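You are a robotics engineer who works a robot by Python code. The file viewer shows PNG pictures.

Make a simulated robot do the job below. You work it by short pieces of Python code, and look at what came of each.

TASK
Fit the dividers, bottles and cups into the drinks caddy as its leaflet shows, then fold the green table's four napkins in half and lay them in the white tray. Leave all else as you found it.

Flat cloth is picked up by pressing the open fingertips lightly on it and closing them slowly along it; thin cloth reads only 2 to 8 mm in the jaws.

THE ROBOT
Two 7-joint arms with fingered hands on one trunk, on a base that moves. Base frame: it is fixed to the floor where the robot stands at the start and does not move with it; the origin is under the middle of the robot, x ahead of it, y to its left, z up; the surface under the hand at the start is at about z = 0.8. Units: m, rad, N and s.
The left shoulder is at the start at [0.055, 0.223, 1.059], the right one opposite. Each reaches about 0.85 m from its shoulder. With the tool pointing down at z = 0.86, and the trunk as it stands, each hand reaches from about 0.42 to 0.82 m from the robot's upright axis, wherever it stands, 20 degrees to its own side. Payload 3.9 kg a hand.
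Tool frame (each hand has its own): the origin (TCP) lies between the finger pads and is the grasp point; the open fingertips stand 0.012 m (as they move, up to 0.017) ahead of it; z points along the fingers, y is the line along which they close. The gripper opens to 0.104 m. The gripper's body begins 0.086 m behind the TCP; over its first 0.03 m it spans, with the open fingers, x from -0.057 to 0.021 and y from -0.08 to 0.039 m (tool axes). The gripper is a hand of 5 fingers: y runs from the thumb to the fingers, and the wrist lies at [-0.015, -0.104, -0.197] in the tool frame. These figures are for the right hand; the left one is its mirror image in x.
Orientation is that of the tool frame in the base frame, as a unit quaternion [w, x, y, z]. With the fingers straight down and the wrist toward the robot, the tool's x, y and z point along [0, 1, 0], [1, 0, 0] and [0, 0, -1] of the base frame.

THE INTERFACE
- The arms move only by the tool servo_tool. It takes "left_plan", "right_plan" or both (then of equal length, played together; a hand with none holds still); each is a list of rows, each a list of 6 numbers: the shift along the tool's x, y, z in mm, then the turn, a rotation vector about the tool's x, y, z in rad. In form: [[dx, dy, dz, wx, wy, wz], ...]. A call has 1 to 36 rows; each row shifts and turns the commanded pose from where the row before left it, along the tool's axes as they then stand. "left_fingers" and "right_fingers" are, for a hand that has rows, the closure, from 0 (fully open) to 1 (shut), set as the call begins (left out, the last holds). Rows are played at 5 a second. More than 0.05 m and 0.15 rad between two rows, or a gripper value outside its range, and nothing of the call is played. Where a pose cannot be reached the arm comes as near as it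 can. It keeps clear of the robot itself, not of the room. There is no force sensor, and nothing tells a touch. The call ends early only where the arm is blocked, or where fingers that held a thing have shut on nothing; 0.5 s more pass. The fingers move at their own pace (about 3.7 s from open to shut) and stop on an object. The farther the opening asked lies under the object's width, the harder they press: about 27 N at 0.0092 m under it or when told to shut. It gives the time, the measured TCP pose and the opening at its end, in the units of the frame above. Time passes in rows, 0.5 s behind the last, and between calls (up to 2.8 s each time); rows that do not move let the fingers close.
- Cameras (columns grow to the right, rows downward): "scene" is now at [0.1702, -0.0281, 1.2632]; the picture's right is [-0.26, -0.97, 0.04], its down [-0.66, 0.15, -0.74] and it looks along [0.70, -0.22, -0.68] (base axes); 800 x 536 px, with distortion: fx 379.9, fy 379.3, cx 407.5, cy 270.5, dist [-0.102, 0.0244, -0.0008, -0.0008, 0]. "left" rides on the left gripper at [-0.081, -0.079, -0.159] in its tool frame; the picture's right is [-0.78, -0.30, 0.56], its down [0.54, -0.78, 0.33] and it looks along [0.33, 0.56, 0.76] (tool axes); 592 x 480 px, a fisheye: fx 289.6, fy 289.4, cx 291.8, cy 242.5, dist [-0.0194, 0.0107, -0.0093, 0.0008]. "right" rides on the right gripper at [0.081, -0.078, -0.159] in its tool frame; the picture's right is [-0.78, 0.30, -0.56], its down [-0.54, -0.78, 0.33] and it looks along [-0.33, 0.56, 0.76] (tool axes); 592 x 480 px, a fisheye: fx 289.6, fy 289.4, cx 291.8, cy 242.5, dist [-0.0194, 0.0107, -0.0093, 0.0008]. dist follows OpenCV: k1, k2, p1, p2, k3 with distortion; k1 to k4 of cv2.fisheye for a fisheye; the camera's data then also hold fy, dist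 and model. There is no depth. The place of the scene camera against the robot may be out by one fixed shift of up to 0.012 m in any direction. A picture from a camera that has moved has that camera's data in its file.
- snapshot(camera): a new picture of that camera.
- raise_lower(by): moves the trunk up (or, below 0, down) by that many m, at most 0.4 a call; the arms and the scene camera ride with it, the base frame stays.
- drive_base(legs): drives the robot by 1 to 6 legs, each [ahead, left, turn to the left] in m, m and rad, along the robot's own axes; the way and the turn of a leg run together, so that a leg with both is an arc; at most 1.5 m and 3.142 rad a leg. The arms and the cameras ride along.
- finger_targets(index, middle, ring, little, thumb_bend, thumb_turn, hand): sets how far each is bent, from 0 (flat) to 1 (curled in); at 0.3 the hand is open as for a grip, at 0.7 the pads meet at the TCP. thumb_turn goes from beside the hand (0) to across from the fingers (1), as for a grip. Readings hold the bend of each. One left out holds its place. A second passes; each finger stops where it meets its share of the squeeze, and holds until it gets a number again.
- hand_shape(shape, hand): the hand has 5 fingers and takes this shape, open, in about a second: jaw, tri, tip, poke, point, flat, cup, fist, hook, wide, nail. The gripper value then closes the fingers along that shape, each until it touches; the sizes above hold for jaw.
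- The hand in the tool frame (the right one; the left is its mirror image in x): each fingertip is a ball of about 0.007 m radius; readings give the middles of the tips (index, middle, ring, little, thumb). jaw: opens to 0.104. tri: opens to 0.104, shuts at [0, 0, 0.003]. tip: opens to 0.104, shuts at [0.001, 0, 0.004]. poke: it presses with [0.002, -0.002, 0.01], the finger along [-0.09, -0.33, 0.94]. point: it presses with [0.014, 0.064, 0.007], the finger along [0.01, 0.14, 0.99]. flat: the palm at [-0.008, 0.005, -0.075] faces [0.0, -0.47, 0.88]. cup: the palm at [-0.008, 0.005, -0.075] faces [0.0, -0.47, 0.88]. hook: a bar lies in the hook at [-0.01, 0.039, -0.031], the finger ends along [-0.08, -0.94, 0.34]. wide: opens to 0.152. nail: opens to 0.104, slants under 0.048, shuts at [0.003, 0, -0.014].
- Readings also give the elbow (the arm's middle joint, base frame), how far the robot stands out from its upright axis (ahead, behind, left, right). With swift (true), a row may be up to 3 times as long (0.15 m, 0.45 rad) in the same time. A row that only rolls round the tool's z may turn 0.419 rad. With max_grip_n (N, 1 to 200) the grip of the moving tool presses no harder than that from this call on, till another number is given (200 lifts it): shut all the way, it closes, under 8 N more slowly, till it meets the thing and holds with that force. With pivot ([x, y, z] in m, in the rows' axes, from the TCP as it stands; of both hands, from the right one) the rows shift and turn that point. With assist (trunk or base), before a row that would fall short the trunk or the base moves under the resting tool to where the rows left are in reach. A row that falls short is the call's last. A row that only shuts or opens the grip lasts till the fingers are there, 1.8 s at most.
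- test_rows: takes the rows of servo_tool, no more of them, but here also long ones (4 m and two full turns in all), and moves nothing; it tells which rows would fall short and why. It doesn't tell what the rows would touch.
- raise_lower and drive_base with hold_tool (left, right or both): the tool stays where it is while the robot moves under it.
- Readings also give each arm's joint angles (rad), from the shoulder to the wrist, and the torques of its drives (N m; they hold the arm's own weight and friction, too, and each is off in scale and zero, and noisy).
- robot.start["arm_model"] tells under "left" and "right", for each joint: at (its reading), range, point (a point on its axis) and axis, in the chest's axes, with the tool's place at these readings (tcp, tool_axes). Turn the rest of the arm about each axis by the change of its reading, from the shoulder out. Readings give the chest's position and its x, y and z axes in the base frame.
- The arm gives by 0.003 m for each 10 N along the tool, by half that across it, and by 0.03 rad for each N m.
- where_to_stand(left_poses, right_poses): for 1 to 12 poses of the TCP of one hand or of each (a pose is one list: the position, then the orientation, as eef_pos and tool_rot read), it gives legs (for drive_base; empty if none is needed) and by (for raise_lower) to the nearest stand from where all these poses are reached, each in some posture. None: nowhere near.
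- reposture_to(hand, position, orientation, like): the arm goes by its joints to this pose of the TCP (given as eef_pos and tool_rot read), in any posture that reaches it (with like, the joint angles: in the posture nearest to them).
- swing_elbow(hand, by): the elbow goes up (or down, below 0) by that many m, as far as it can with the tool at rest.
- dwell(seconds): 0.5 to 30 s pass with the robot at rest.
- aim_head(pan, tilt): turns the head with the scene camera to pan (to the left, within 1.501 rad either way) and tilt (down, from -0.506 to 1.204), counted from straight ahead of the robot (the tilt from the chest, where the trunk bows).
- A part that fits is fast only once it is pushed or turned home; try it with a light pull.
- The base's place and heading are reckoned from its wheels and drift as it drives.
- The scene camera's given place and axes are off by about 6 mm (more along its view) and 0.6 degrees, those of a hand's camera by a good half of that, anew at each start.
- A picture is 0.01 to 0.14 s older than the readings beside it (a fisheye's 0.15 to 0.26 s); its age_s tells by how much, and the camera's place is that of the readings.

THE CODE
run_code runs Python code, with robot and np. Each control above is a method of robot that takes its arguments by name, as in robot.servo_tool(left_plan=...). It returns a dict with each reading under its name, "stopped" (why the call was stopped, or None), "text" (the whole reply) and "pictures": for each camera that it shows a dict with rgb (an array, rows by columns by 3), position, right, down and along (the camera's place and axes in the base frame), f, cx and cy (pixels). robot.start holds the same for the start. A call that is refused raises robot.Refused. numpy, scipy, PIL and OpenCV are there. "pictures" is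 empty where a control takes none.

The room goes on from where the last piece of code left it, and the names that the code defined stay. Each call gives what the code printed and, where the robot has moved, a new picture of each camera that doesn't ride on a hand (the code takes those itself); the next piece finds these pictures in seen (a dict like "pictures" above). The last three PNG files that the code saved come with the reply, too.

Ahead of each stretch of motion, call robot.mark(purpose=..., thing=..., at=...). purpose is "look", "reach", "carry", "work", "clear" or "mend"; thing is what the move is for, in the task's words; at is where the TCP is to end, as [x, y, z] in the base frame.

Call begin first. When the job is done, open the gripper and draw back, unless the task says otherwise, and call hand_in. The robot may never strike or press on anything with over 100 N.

Request:
begin()

```text
The code runs in /workdir/runs/start0.
t: 0.0
left_eef_pos: [0.5762, 0.1022, 1.0274]
left_tool_rot: [-0.001, 0.706, 0.708, -0.001]
left_finger_gap: 0.1037
left_shape: jaw
left_bend: [0.3, 0.3, 0.3, 0.3, 0.3, 0.97]
left_fingertips: [[-0.0062, 0.0581, 0.0035], [0.0111, 0.0591, 0.003], [0.0279, 0.06, 0.0004], [0.0434, 0.0574, -0.0189], [-0.0003, -0.0594, 0.0013]]
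left_joint angles: [1.847, 0.506, -1.201, 1.637, 1.119, -1.686, 1.021]
left_joint torques: [17.56, -0.59, 4.97, 0.11, -0.83, 0.33, -0.08]
left_elbow: [0.348, 0.365, 1.101]
right_eef_pos: [0.4249, -0.2715, 0.9596]
right_tool_rot: [-0.001, 0.707, 0.707, -0.001]
right_finger_gap: 0.1037
right_shape: jaw
right_bend: [0.3, 0.3, 0.3, 0.3, 0.3, 0.97]
right_fingertips: [[0.0058, 0.0582, 0.003], [-0.0108, 0.0585, 0.0042], [-0.0277, 0.0584, 0.0005], [-0.043, 0.0573, -0.0192], [-0.0006, -0.06, 0.0017]]
right_joint angles: [-0.033, 2.185, 0.337, 2.32, 1.48, -0.873, 1.141]
right_joint torques: [7.65, 8.0, 5.2, -3.35, -0.61, 0.37, 0.06]
right_elbow: [0.11, -0.487, 1.246]
trunk travel left (down, up): [-0.182, 0.209]
robot x, y, heading: [-0.0017, 0.0007, -0.0]
stands out: [0.65, 0.42, 0.44, 0.57]
chest position: [0.017, -0.0009, 1.0643]
chest axes: [[0.9875, 0.0002, -0.1577], [0.0, 1.0, 0.0008], [0.1577, -0.0008, 0.9875]]
head pan, tilt: [-0.265, 0.59]
at 0 s; pictures: scene
```

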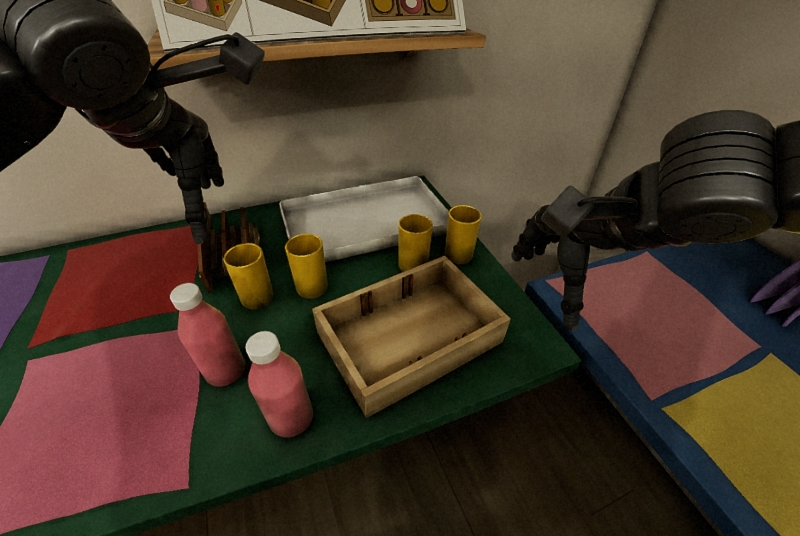

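```python
import cv2, json
from PIL import Image
print(robot.start.keys())
for k,v in robot.start.items():
    if k not in('pictures','text'): print(k, v)
def save(p,name,scale=1,crop=None):
    im=p['rgb'] if isinstance(p,dict) else p
    if crop: im=im[crop[1]:crop[3],crop[0]:crop[2]]
    if scale!=1: im=cv2.resize(im,None,fx=scale,fy=scale,interpolation=cv2.INTER_CUBIC)
    Image.fromarray(im).save(name)
S0=robot.snapshot(camera='scene')
print(S0.keys()); 
p=S0['pictures']['scene']; print({k:v for k,v in p.items() if k!='rgb'})
L0=robot.snapshot(camera='left')['pictures']['left']; R0=robot.snapshot(camera='right')['pictures']['right']
print({k:v for k,v in L0.items() if k!='rgb'})
save(p,'s.png',2); save(L0,'l.png',2); save(R0,'r.png',2)
```

```text
dict_keys(['stopped', 'text', 't', 'left_eef_pos', 'left_tool_rot', 'left_finger_gap', 'left_shape', 'left_bend', 'left_fingertips', 'left_joint angles', 'left_joint torques', 'left_elbow', 'right_eef_pos', 'right_tool_rot', 'right_finger_gap', 'right_shape', 'right_bend', 'right_fingertips', 'right_joint angles', 'right_joint torques', 'right_elbow', 'trunk travel left (down, up)', 'robot x, y, heading', 'stands out', 'chest position', 'chest axes', 'head pan, tilt', 'pictures', 'arm_model'])
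stopped None
t 0.0
left_eef_pos [0.5762, 0.1022, 1.0274]
left_tool_rot [-0.001, 0.706, 0.708, -0.001]
left_finger_gap 0.1037
left_shape jaw
left_bend [0.3, 0.3, 0.3, 0.3, 0.3, 0.97]
left_fingertips [[-0.0062, 0.0581, 0.0035], [0.0111, 0.0591, 0.003], [0.0279, 0.06, 0.0004], [0.0434, 0.0574, -0.0189], [-0.0003, -0.0594, 0.0013]]
left_joint angles [1.847, 0.506, -1.201, 1.637, 1.119, -1.686, 1.021]
left_joint torques [17.56, -0.59, 4.97, 0.11, -0.83, 0.33, -0.08]
left_elbow [0.348, 0.365, 1.101]
right_eef_pos [0.4249, -0.2715, 0.9596]
right_tool_rot [-0.001, 0.707, 0.707, -0.001]
right_finger_gap 0.1037
right_shape jaw
right_bend [0.3, 0.3, 0.3, 0.3, 0.3, 0.97]
right_fingertips [[0.0058, 0.0582, 0.003], [-0.0108, 0.0585, 0.0042], [-0.0277, 0.0584, 0.0005], [-0.043, 0.0573, -0.0192], [-0.0006, -0.06, 0.0017]]
right_joint angles [-0.033, 2.185, 0.337, 2.32, 1.48, -0.873, 1.141]
right_joint torques [7.65, 8.0, 5.2, -3.35, -0.61, 0.37, 0.06]
right_elbow [0.11, -0.487, 1.246]
trunk travel left (down, up) [-0.182, 0.209]
robot x, y, heading [-0.0017, 0.0007, -0.0]
stands out [0.65, 0.42, 0.44, 0.57]
chest position [0.017, -0.0009, 1.0643]
chest axes [[0.9875, 0.0002, -0.1577], [0.0, 1.0, 0.0008], [0.1577, -0.0008, 0.9875]]
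head pan, tilt [-0.265, 0.59]
arm_model {'left': {'at': [1.84656, 0.50545, -1.20044, 1.63782, 1.11911, -1.68669, 1.02049], 'range': [[-1.15192, 2.96706], [-0.40143, 2.56563], [-2.56563, 2.56563], [0.03491, 2.51327], [-2.86234, 2.86234], [-2.00713, 2.00713], [-3.00197, 3.00197]], 'point': [[0.0383, 0.1544, 0.0003], [0.0383, 0.2239, 0.0002], [0.121, 0.2715, 0.0238], [0.3207, 0.3663, 0.0881], [0.3648, 0.293, 0.1375], [0.4219, 0.119, 0.2311], [0.4615, 0.119, 0.193]], 'axis': [[-0.0001, -1.0, 0.0008], [-0.2738, 0.0008, 0.9618], [-0.8416, -0.4842, -0.2392], [0.4238, -0.3174, -0.8483], [-0.2777, 0.8459, -0.4553], [-0.5908, -0.5241, -0.6134], [-0.7204, 0.0002, 0.6936]], 'slides': [False, False, False, False, False, False, False], 'tcp': [0.5562, 0.1039, 0.0529], 'tool_axes': [[-0.0008, 1.0, -0.0011], [0.9875, 0.001, 0.1579], [0.1579, -0.001, -0.9875]]}, 'right': {'at': [-0.03229, 2.18568, 0.33737, 2.32024, 1.47934, -0.87266, 1.14092], 'range': [[-1.15192, 2.96706], [-0.40143, 2.56563], [-2.56563, 2.56563], [0.03491, 2.51327], [-2.86234, 2.86234], [-2.00713, 2.00713], [-3.00197, 3.00197]], 'point': [[0.0382, -0.1527, 0.0006], [0.0382, -0.2222, 0.0006], [0.04, -0.3024, 0.0573], [0.063, -0.4858, 0.1945], [0.1425, -0.4278, 0.1853], [0.2833, -0.2847, 0.1407], [0.3229, -0.2847, 0.1026]], 'axis': [[-0.0001, -1.0, 0.0008], [-0.9995, 0.0002, 0.0307], [0.0176, -0.8164, 0.5773], [-0.3071, 0.545, 0.7802], [0.6845, 0.696, -0.2168], [0.6303, -0.4158, 0.6556], [0.7205, -0.0011, -0.6935]], 'slides': [False, False, False, False, False, False, False], 'tcp': [0.4176, -0.27, -0.0376], 'tool_axes': [[0.0, 1.0, -0.0016], [0.9874, 0.0002, 0.1581], [0.1581, -0.0016, -0.9874]]}}
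dict_keys(['stopped', 'text', 'taken', 'pictures'])
{'position': array([ 0.1702, -0.0281,  1.2632]), 'right': array([-0.2581, -0.9653,  0.0404]), 'down': array([-0.6618,  0.1462, -0.7353]), 'along': array([ 0.7038, -0.2165, -0.6765]), 'f': 379.9, 'cx': 407.5, 'cy': 270.5, 'fy': 379.3, 'dist': array([-0.102 ,  0.0244, -0.0008, -0.0008,  0.    ]), 'model': 'radial', 'age_s': 0.119}
{'position': array([0.4977, 0.0205, 1.1868]), 'right': array([-0.2958, -0.7758, -0.5574]), 'down': array([-0.7782,  0.5341, -0.3304]), 'along': array([ 0.554 ,  0.336 , -0.7617]), 'f': 289.6, 'cx': 291.8, 'cy': 242.5, 'fy': 289.4, 'dist': array([-0.0194,  0.0107, -0.0093,  0.0008]), 'model': 'fisheye', 'age_s': 0.19}
at 0 s; pictures: s.png, l.png, r.png
```

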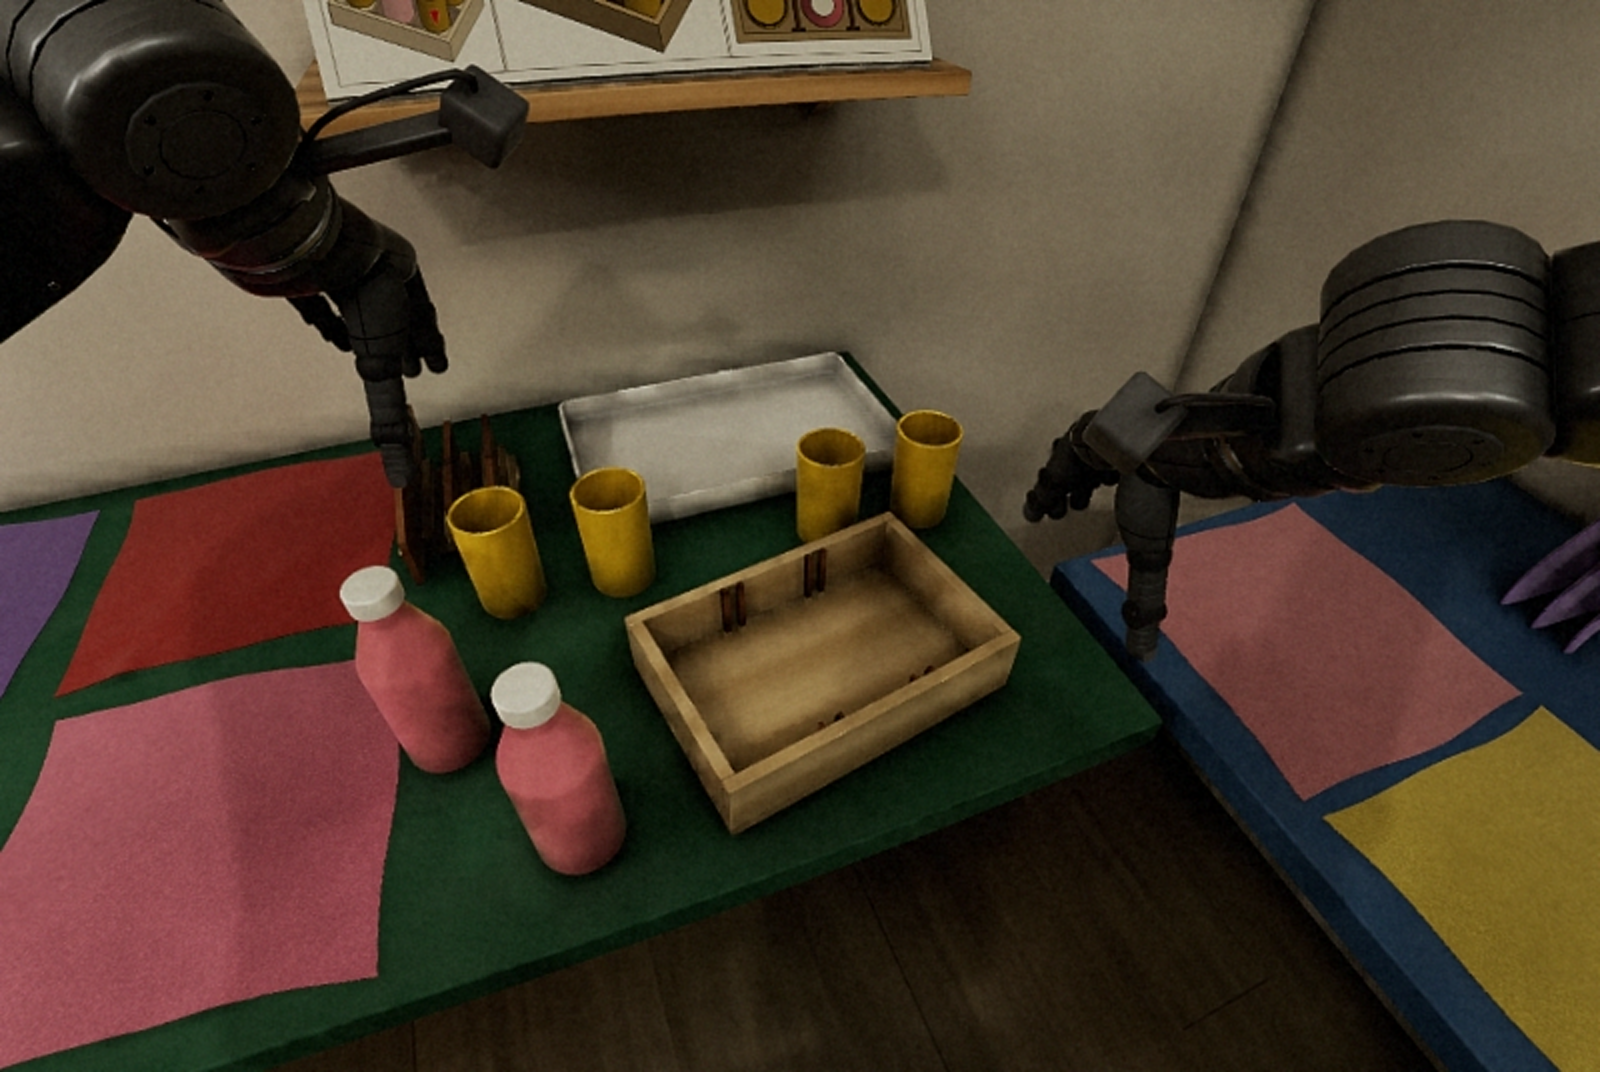

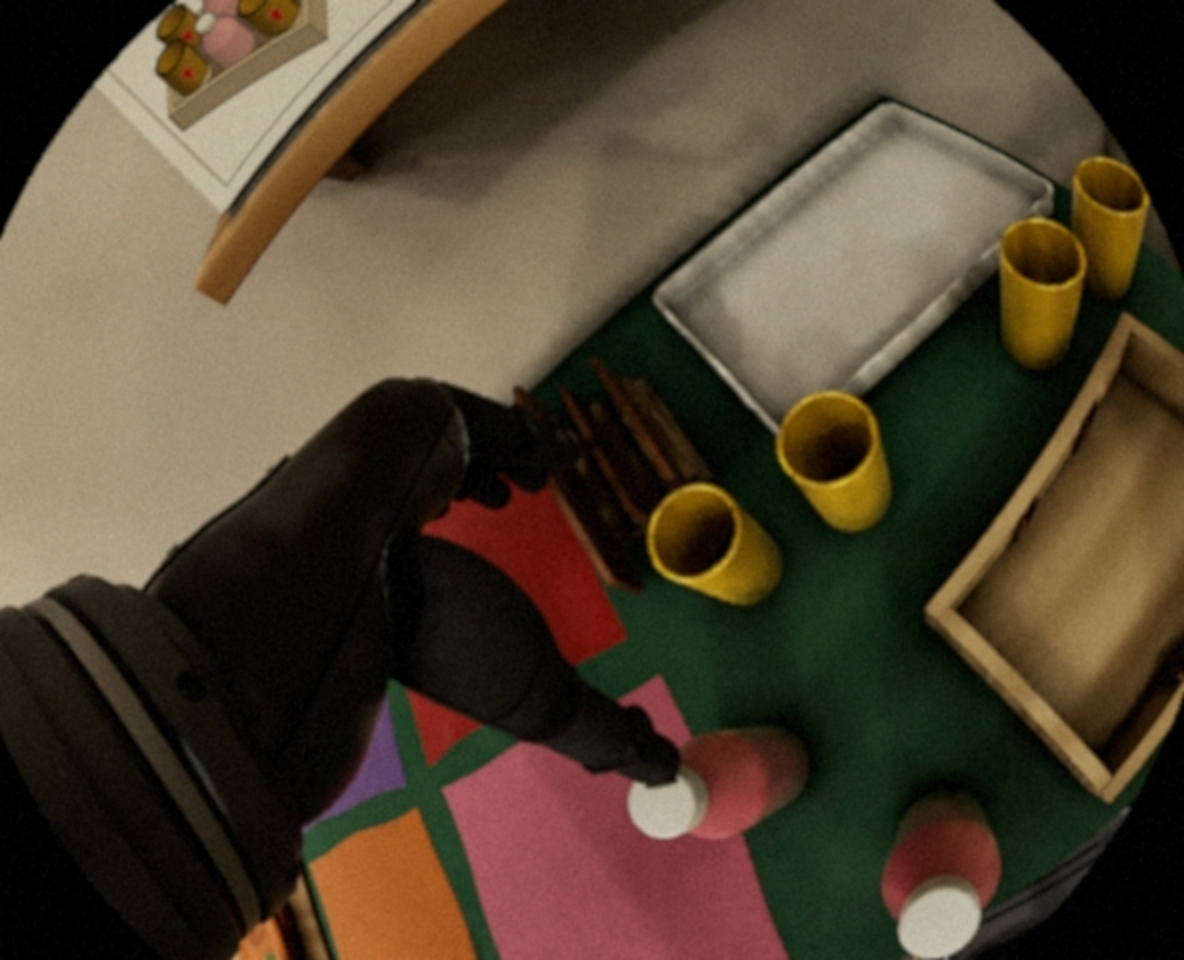

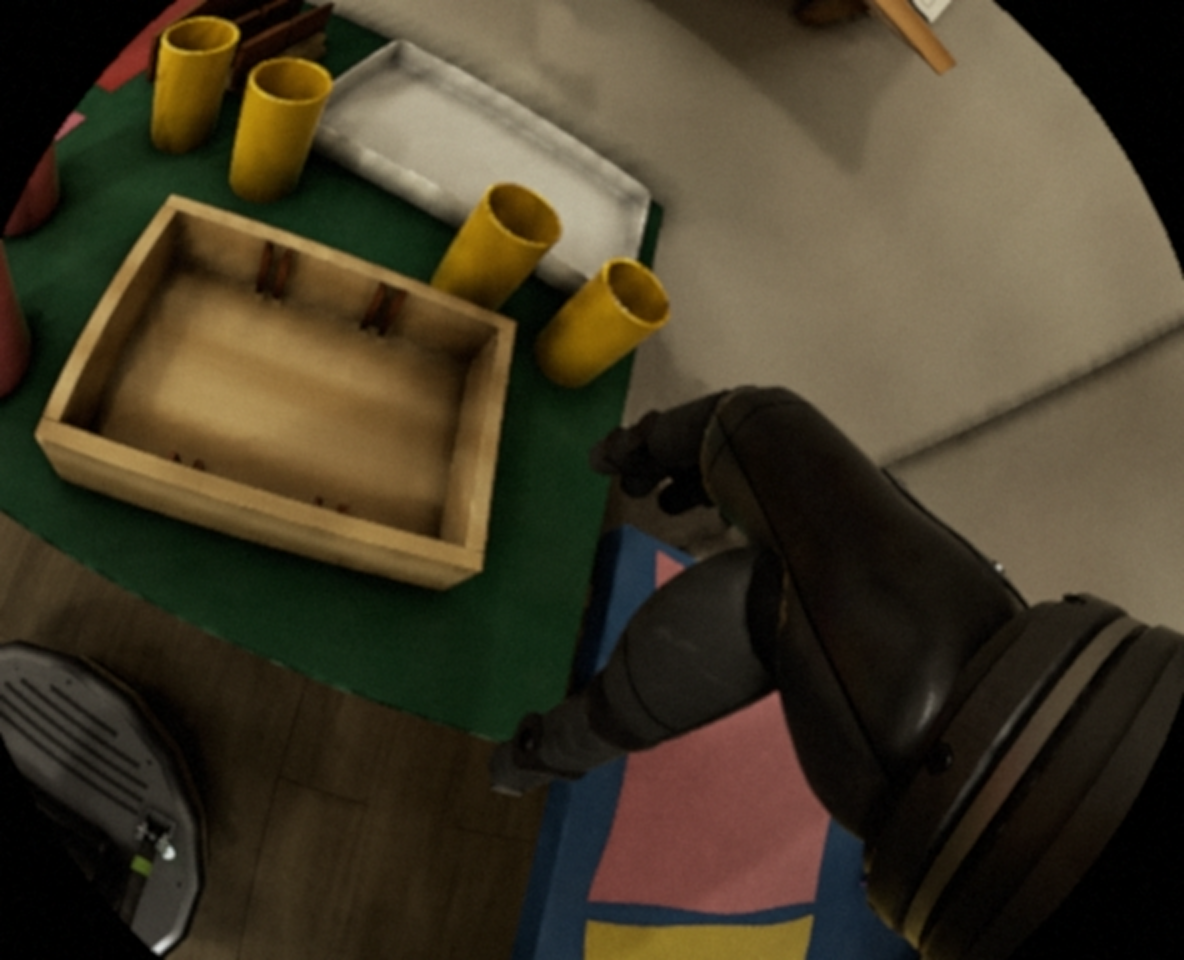

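```python
P0=S0['pictures']['scene']
robot.mark(purpose='look',thing='leaflet',at=robot.start['right_eef_pos'])
r=robot.aim_head(pan=-0.15,tilt=0.0)
print(r['text'])
P1=robot.snapshot(camera='scene')['pictures']['scene']
save(P1,'s.png',2)
```

```text
t: 1.4
left_eef_pos: [0.5765, 0.1026, 1.0273]
left_tool_rot: [-0.001, 0.706, 0.708, 0.0]
left_finger_gap: 0.1037
left_shape: jaw
left_bend: [0.3, 0.3, 0.3, 0.3, 0.3, 0.97]
left_fingertips: [[-0.0062, 0.0581, 0.0035], [0.0111, 0.0591, 0.003], [0.0279, 0.06, 0.0004], [0.0434, 0.0574, -0.0189], [-0.0003, -0.0594, 0.0013]]
left_joint angles: [1.847, 0.504, -1.201, 1.635, 1.119, -1.686, 1.019]
left_joint torques: [17.82, -0.52, 4.68, 0.26, -0.87, 0.32, -0.16]
left_elbow: [0.348, 0.365, 1.101]
right_eef_pos: [0.4249, -0.272, 0.9594]
right_tool_rot: [-0.001, 0.707, 0.707, 0.0]
right_finger_gap: 0.1037
right_shape: jaw
right_bend: [0.3, 0.3, 0.3, 0.3, 0.3, 0.97]
right_fingertips: [[0.0058, 0.0582, 0.003], [-0.0108, 0.0585, 0.0042], [-0.0277, 0.0584, 0.0005], [-0.043, 0.0573, -0.0192], [-0.0006, -0.06, 0.0017]]
right_joint angles: [-0.031, 2.183, 0.335, 2.32, 1.48, -0.873, 1.138]
right_joint torques: [7.43, 8.14, 5.33, -3.25, -0.62, 0.38, 0.06]
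right_elbow: [0.11, -0.487, 1.246]
trunk travel left (down, up): [-0.182, 0.209]
robot x, y, heading: [-0.0017, 0.0007, -0.0]
stands out: [0.65, 0.42, 0.44, 0.57]
chest position: [0.017, -0.0009, 1.0643]
chest axes: [[0.9875, 0.0002, -0.1577], [0.0, 1.0, 0.0008], [0.1577, -0.0008, 0.9875]]
head pan, tilt: [-0.152, 0.0]
at 1 s; pictures: scene, s.png
```

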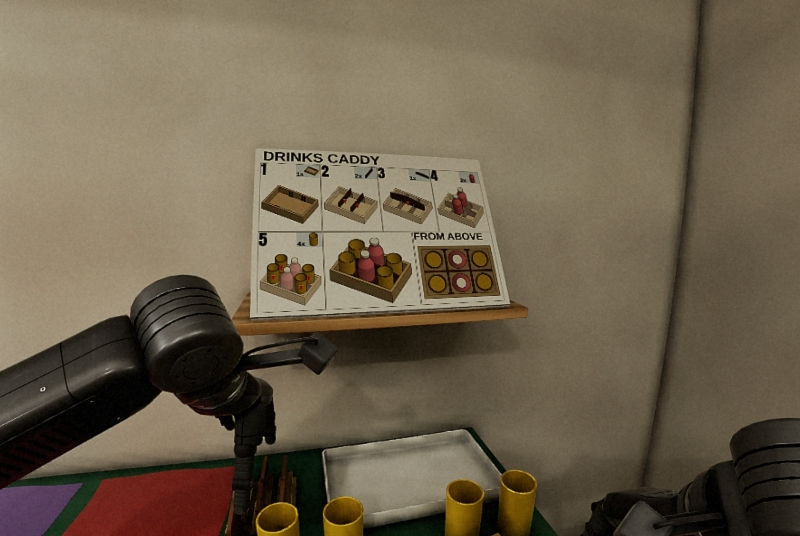

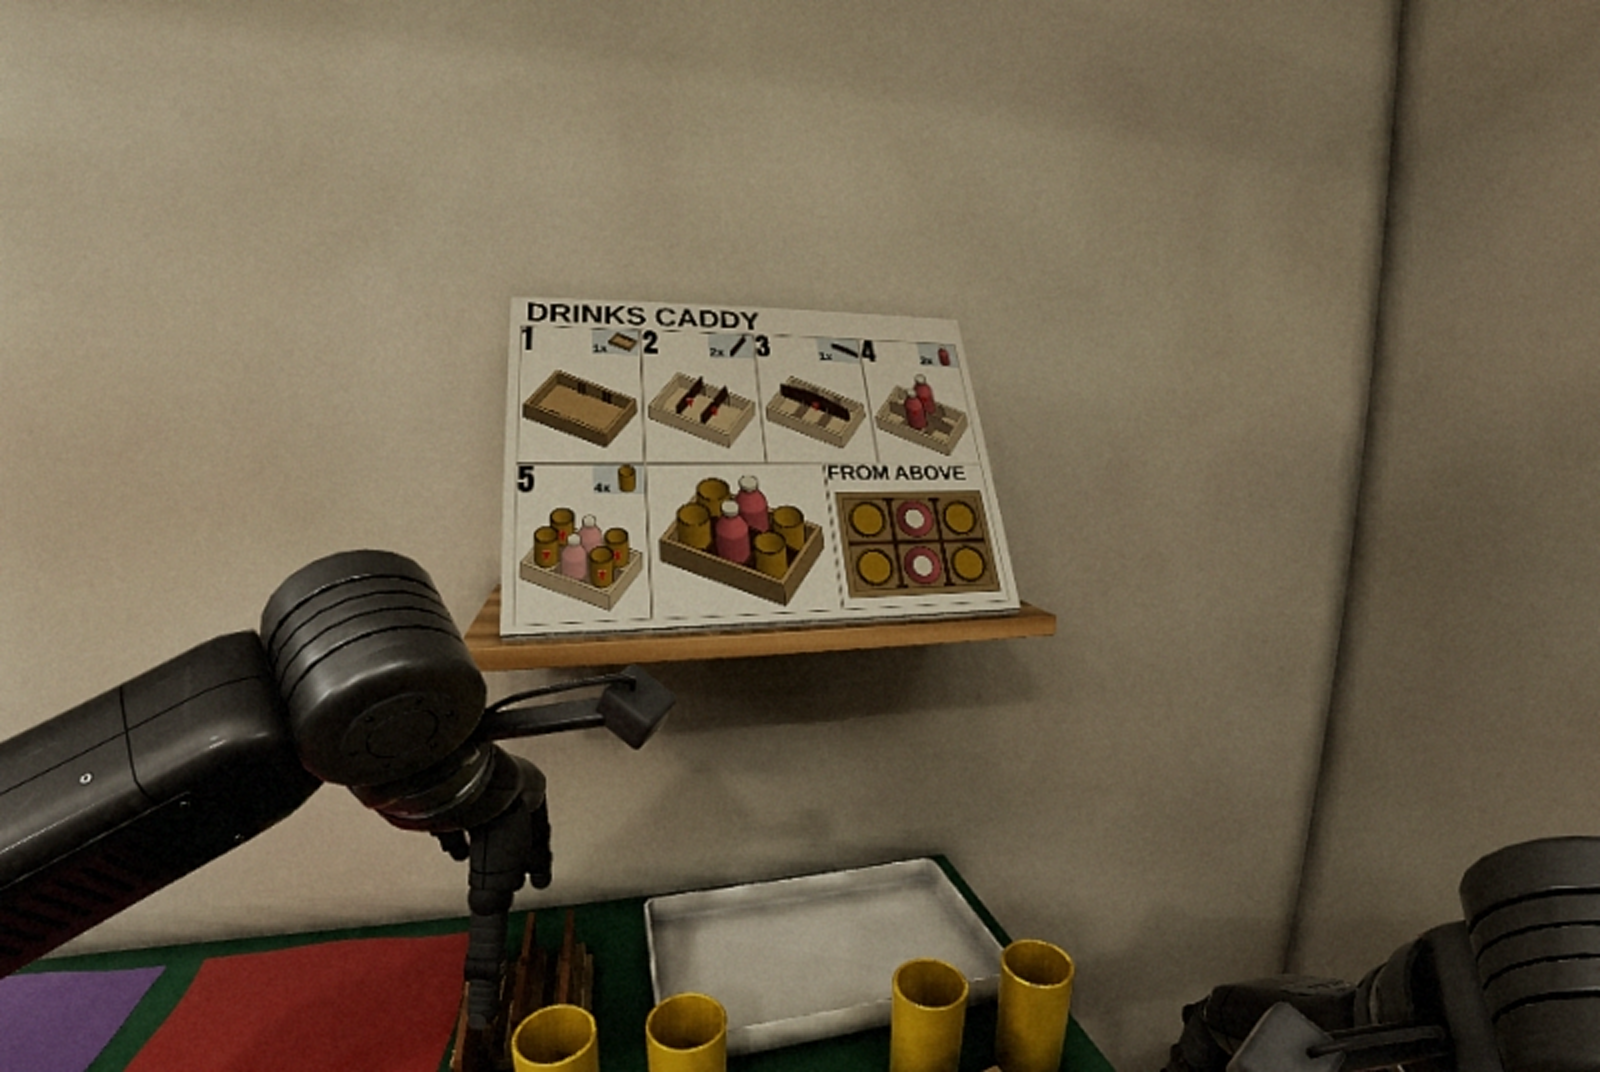

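```python
def snap(cam,n=1):
    ps=[robot.snapshot(camera=cam)['pictures'][cam] for i in range(n)]
    p=dict(ps[-1]); p['rgb']=np.mean([q['rgb'].astype(float) for q in ps],0).round().astype(np.uint8); return p
a=snap('scene',1); b=snap('scene',1); print(np.abs(a['rgb'].astype(int)-b['rgb']).mean())
P1=snap('scene',6)
save(P1,'a.png',6,(245,140,520,325))
save(P1,'b.png',12,(318,160,440,235))
```

```text
2.4328280472636816
at 1 s; pictures: a.png, b.png
```

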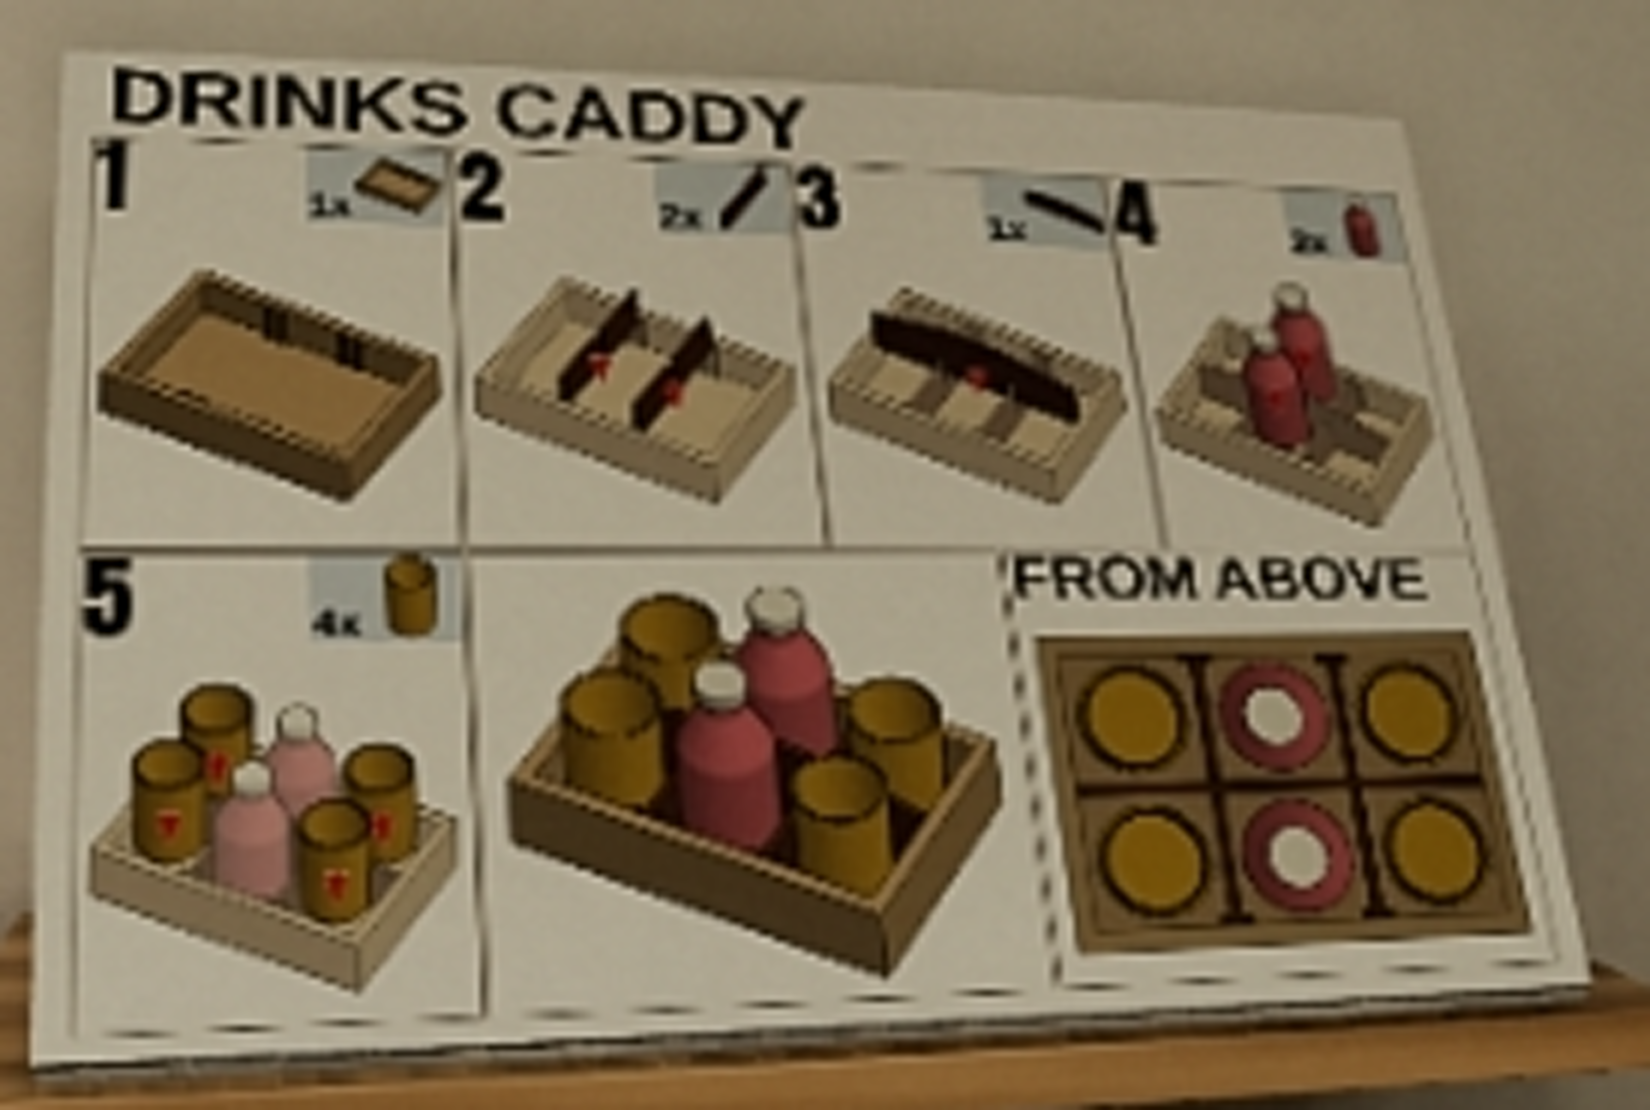

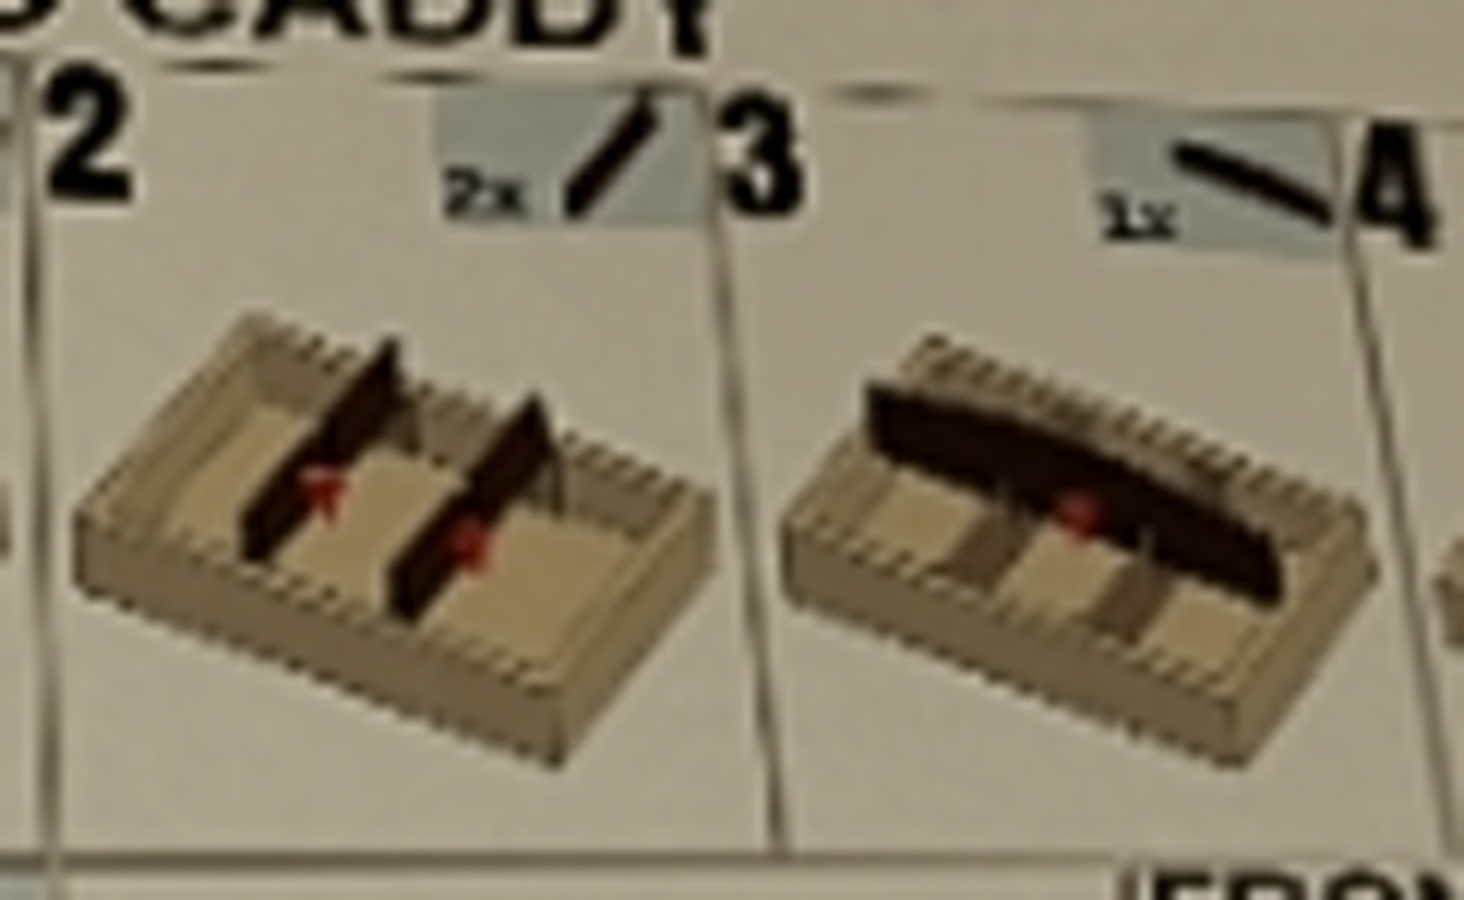

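```python
from scipy.spatial.transform import Rotation as Rot
from scipy.optimize import least_squares
np.set_printoptions(precision=4,suppress=True,linewidth=160)
def Kof(p): return np.array([[p['f'],0,p['cx']],[0,p['fy'],p['cy']],[0,0,1.]])
def Rof(p):
    R=np.array([p['right'],p['down'],p['along']],float).T
    u,s,vt=np.linalg.svd(R); return u@vt
def rays(p,uv):
    uv=np.array(uv,float).reshape(-1,1,2)
    if p['model']=='fisheye': n=cv2.fisheye.undistortPoints(uv,Kof(p),np.array(p['dist'],float))
    else: n=cv2.undistortPointsIter(uv,Kof(p),np.array(p['dist'],float),None,None,(3,50,1e-9))
    n=n.reshape(-1,2); d=np.c_[n,np.ones(len(n))]@Rof(p).T
    return d/np.linalg.norm(d,axis=1)[:,None]
def onz(p,uv,z):
    d=rays(p,uv); o=np.array(p['position']); return o+d*((z-o[2])/d[:,2])[:,None]
def proj(p,X):
    X=np.array(X,float).reshape(-1,3); c=(X-np.array(p['position']))@Rof(p)
    if p['model']=='fisheye':
        r=np.hypot(c[:,0],c[:,1])+1e-12; th=np.arctan2(r,c[:,2]); k=p['dist']
        td=th*(1+k[0]*th**2+k[1]*th**4+k[2]*th**6+k[3]*th**8)
        return np.c_[p['f']*td*c[:,0]/r+p['cx'],p['fy']*td*c[:,1]/r+p['cy']]
    x=c[:,0]/c[:,2];y=c[:,1]/c[:,2];k1,k2,p1,p2,k3=p['dist'];r2=x*x+y*y;g=1+k1*r2+k2*r2**2+k3*r2**3
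    return np.c_[p['f']*(x*g+2*p1*x*y+p2*(r2+2*x*x))+p['cx'],p['fy']*(y*g+p1*(r2+2*y*y)+2*p2*x*y)+p['cy']]
def tri(*obs):
    A=np.zeros((3,3));b=np.zeros(3)
    for p,uv in obs:
        d=rays(p,uv)[0];M=np.eye(3)-np.outer(d,d);A+=M;b+=M@np.array(p['position'])
    X=np.linalg.solve(A,b); return X,[np.round(proj(p,X)[0]-uv,1) for p,uv in obs]
def ortho(p,z,xr,yr,res=0.001,gamma=1.0):
    xs=np.arange(xr[1],xr[0],-res); ys=np.arange(yr[1],yr[0],-res)
    X,Y=np.meshgrid(xs,ys,indexing='ij'); uv=proj(p,np.c_[X.ravel(),Y.ravel(),np.full(X.size,z)]).astype(np.float32).reshape(*X.shape,2)
    im=cv2.remap(p['rgb'],uv[...,0],uv[...,1],cv2.INTER_CUBIC)
    if gamma!=1: im=(255*(im/255.)**gamma).astype(np.uint8)
    return im
def zoom(p,crop,sc,name,gamma=1.0,pts=None,lines=None,grid=10):
    im=p['rgb'][crop[1]:crop[3],crop[0]:crop[2]]
    im=cv2.resize(im,None,fx=sc,fy=sc,interpolation=cv2.INTER_CUBIC)
    im=(255*(im/255.)**gamma).astype(np.uint8).copy()
    f=lambda u:(int(round((u[0]-crop[0]+.5)*sc-.5)),int(round((u[1]-crop[1]+.5)*sc-.5)))
    if grid:
        for u in range((crop[0]//grid+1)*grid,crop[2],grid):
            x=f((u,0))[0]; cv2.line(im,(x,0),(x,8),(0,255,255),1); cv2.putText(im,str(u),(x-12,20),0,0.4,(0,255,255),1)
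        for v in range((crop[1]//grid+1)*grid,crop[3],grid):
            y=f((0,v))[1]; cv2.line(im,(0,y),(8,y),(0,255,255),1); cv2.putText(im,str(v),(10,y+4),0,0.4,(0,255,255),1)
    if pts is not None:
        for u in proj(p,pts): cv2.drawMarker(im,f(u),(0,255,255),cv2.MARKER_CROSS,10,1)
    if lines is not None:
        for L in lines:
            L=np.array(L,float); Q=np.concatenate([np.linspace(L[i],L[i+1],12) for i in range(len(L)-1)])
            cv2.polylines(im,[np.array([f(u) for u in proj(p,Q)])],False,(0,255,255),1,cv2.LINE_AA)
    Image.fromarray(im).save(name)
L0=snap('left',6); R0=snap('right',6)
robot.mark(purpose='look',thing='napkins and dividers',at=robot.start['right_eef_pos'])
r=robot.aim_head(pan=0.45,tilt=0.62)
P2=snap('scene',6)
save(P2,'a.png',2)
zoom(L0,(240,160,400,320),8,'b.png',0.55)
zoom(P0,(170,190,300,310),10,'c.png',0.55)
```

```text
at 3 s; pictures: scene, a.png, b.png, c.png
```

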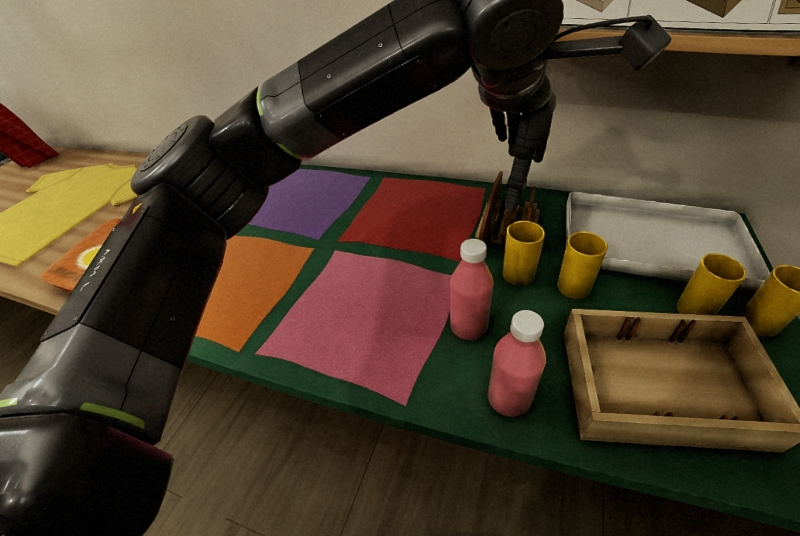

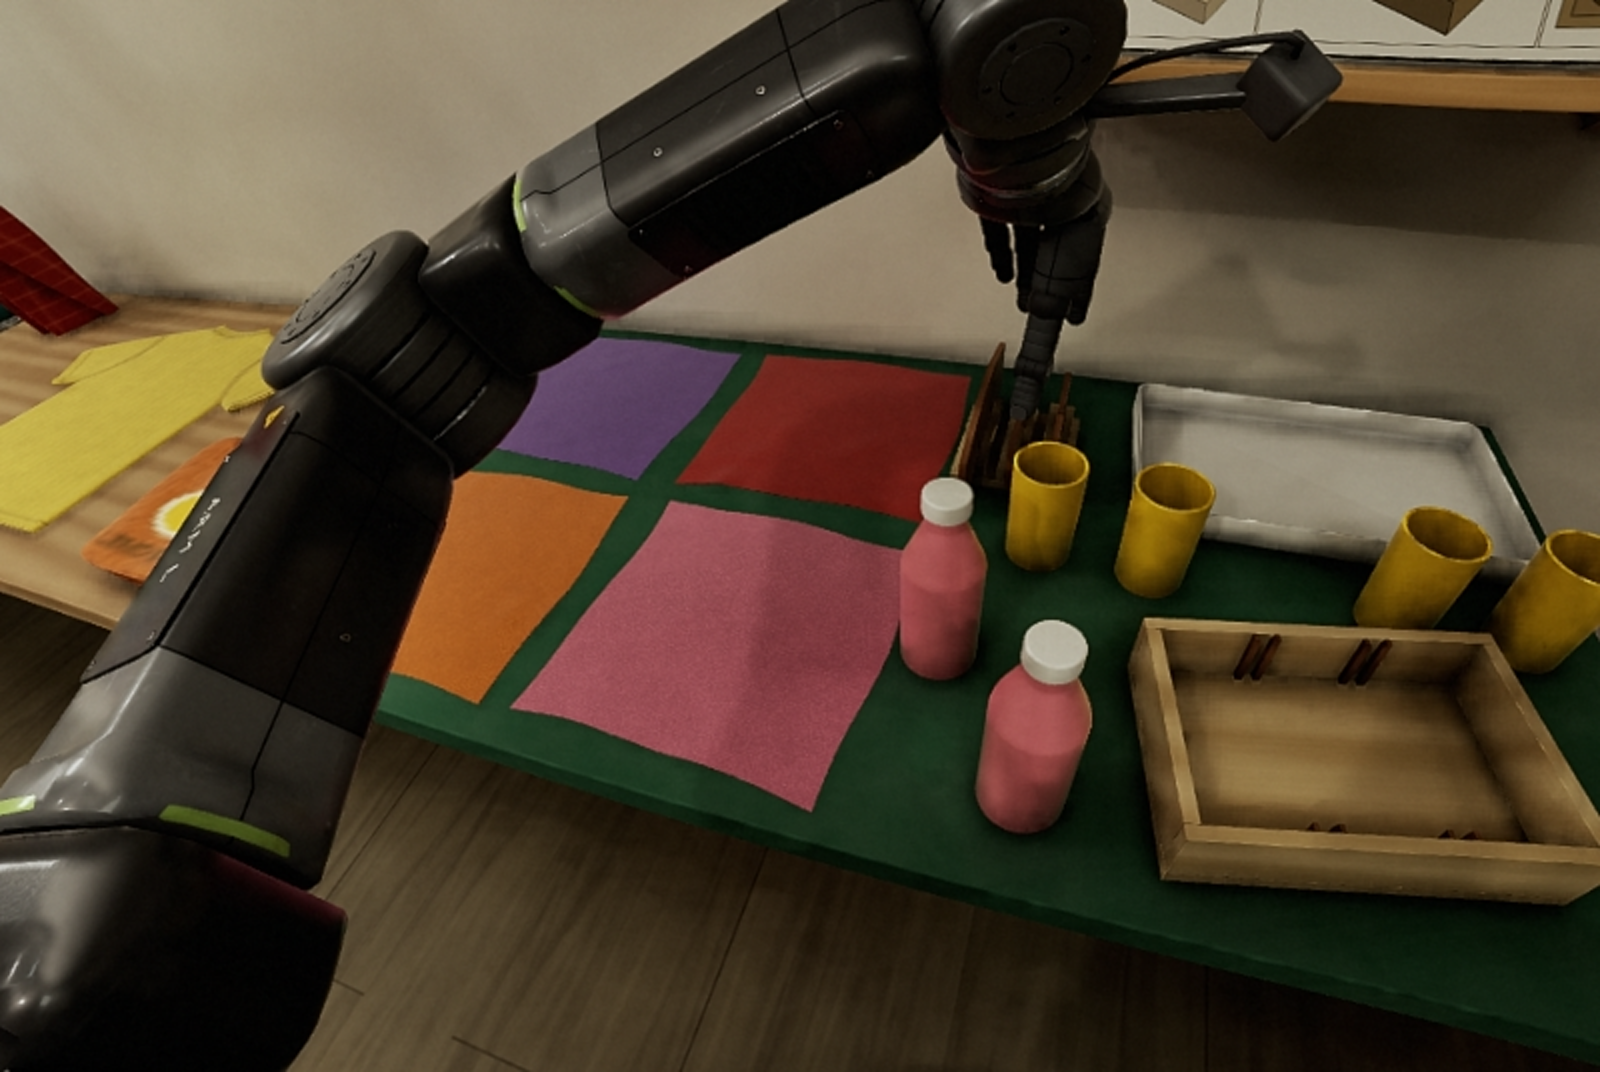

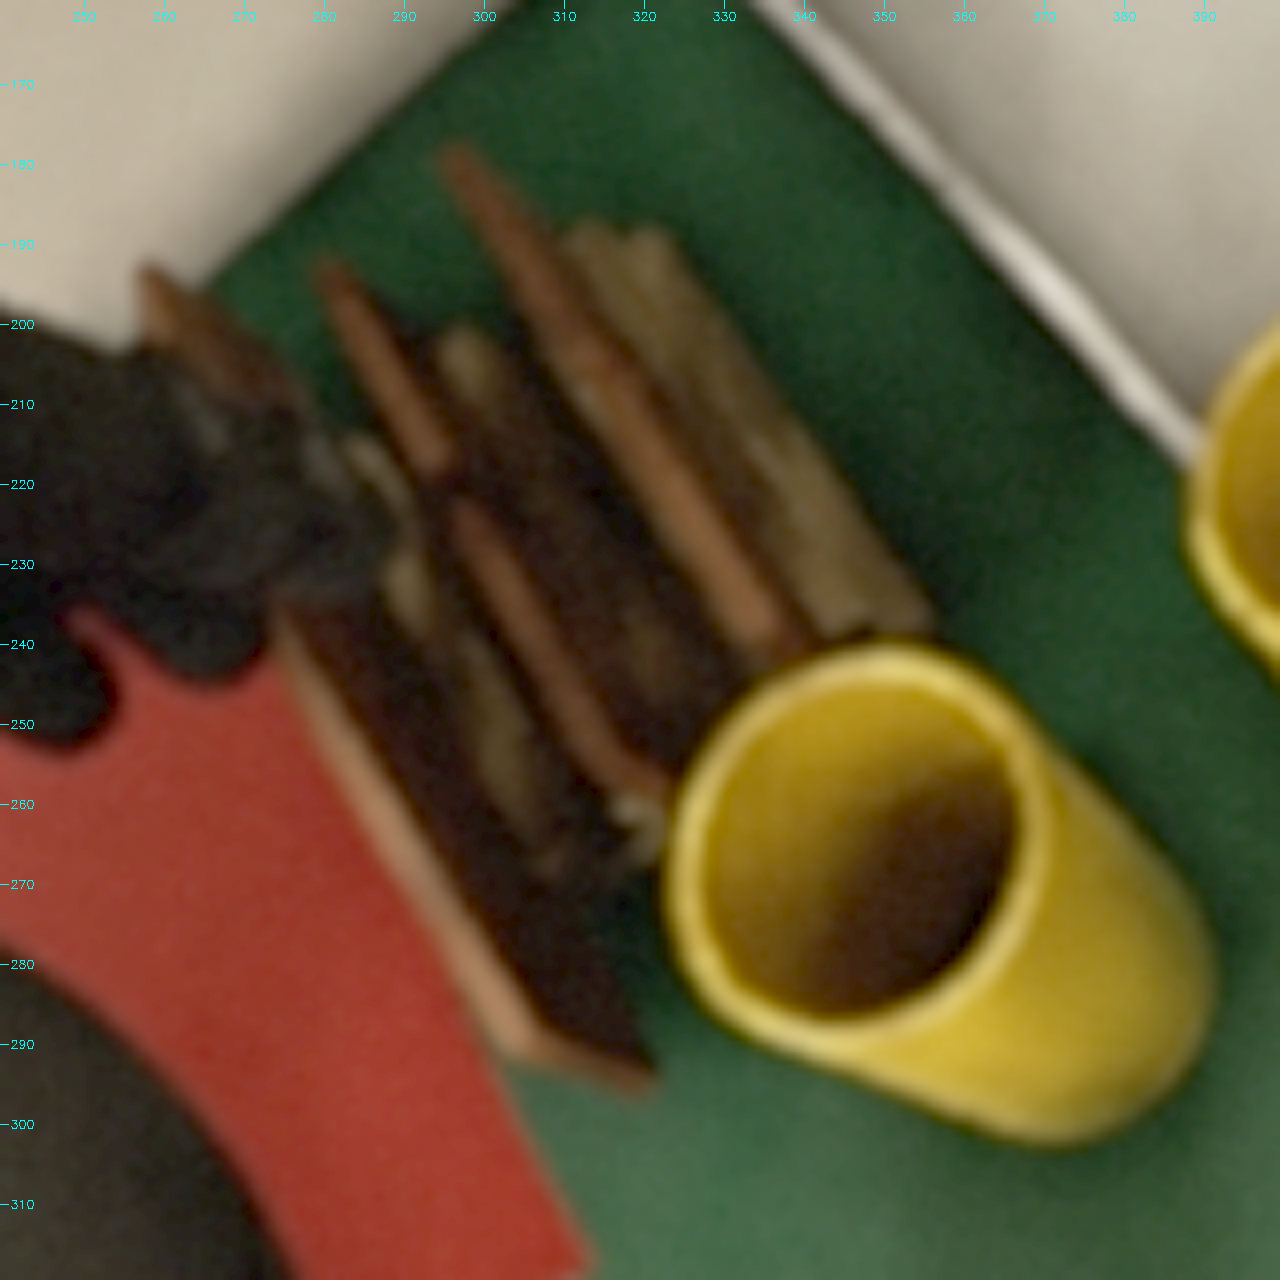

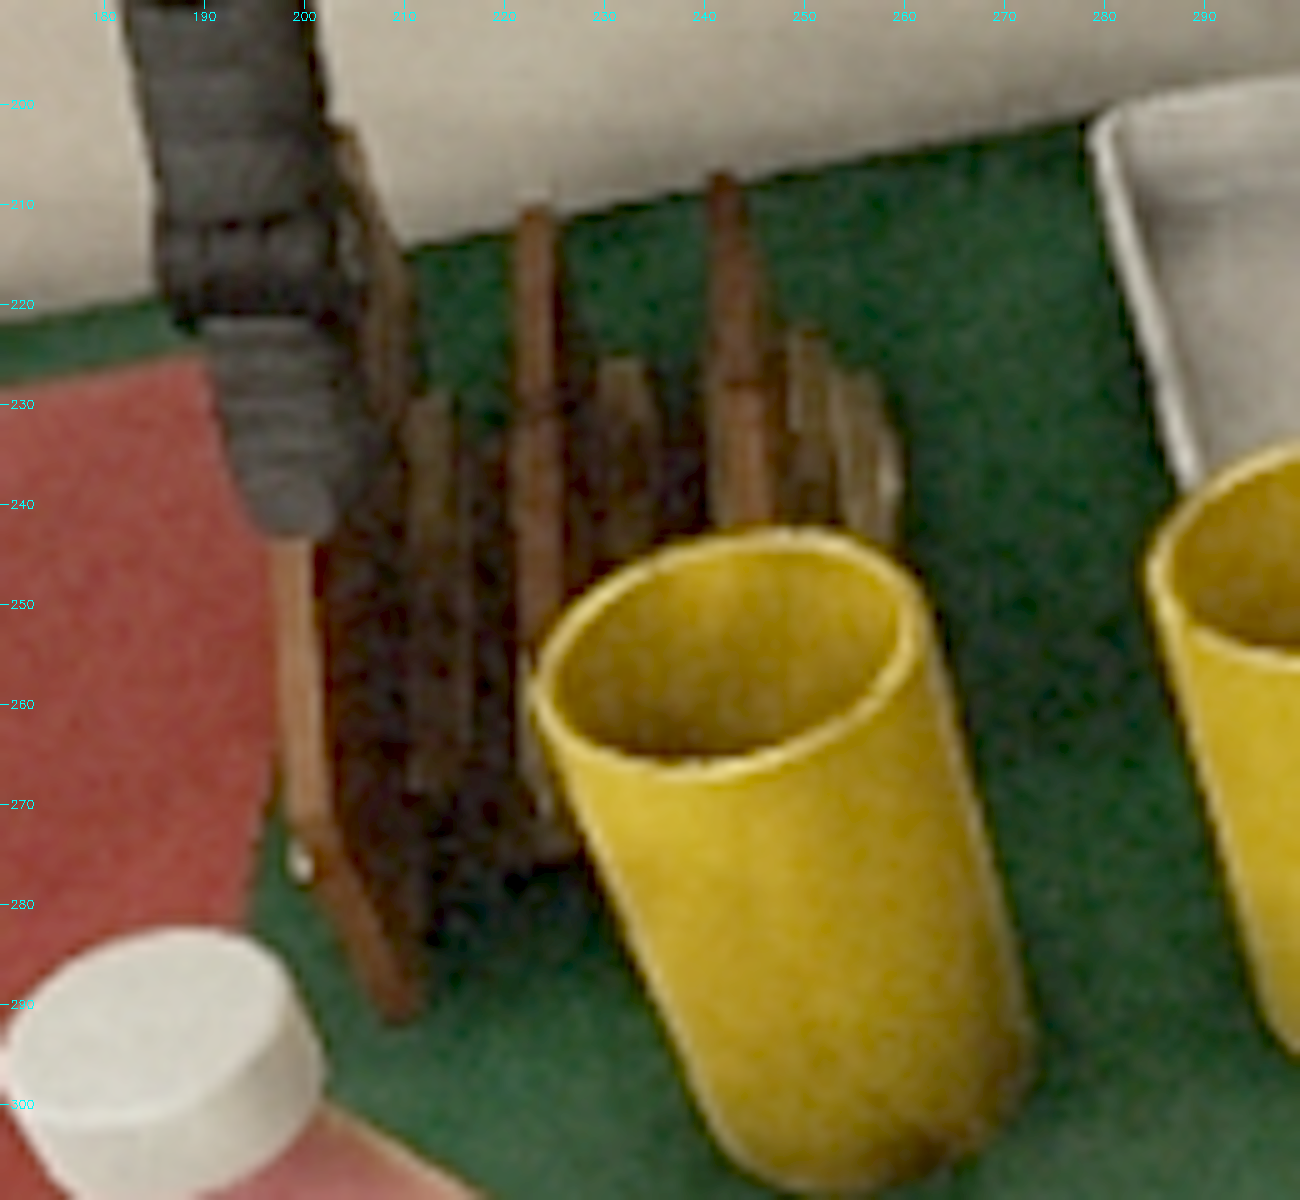

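```python
zoom(P0,(300,245,520,425),7,'a.png',0.7)
zoom(R0,(10,90,270,305),6,'b.png',0.7)
zoom(P2,(555,295,800,460),6,'c.png',0.7)
```

```text
at 3 s; pictures: a.png, b.png, c.png
```

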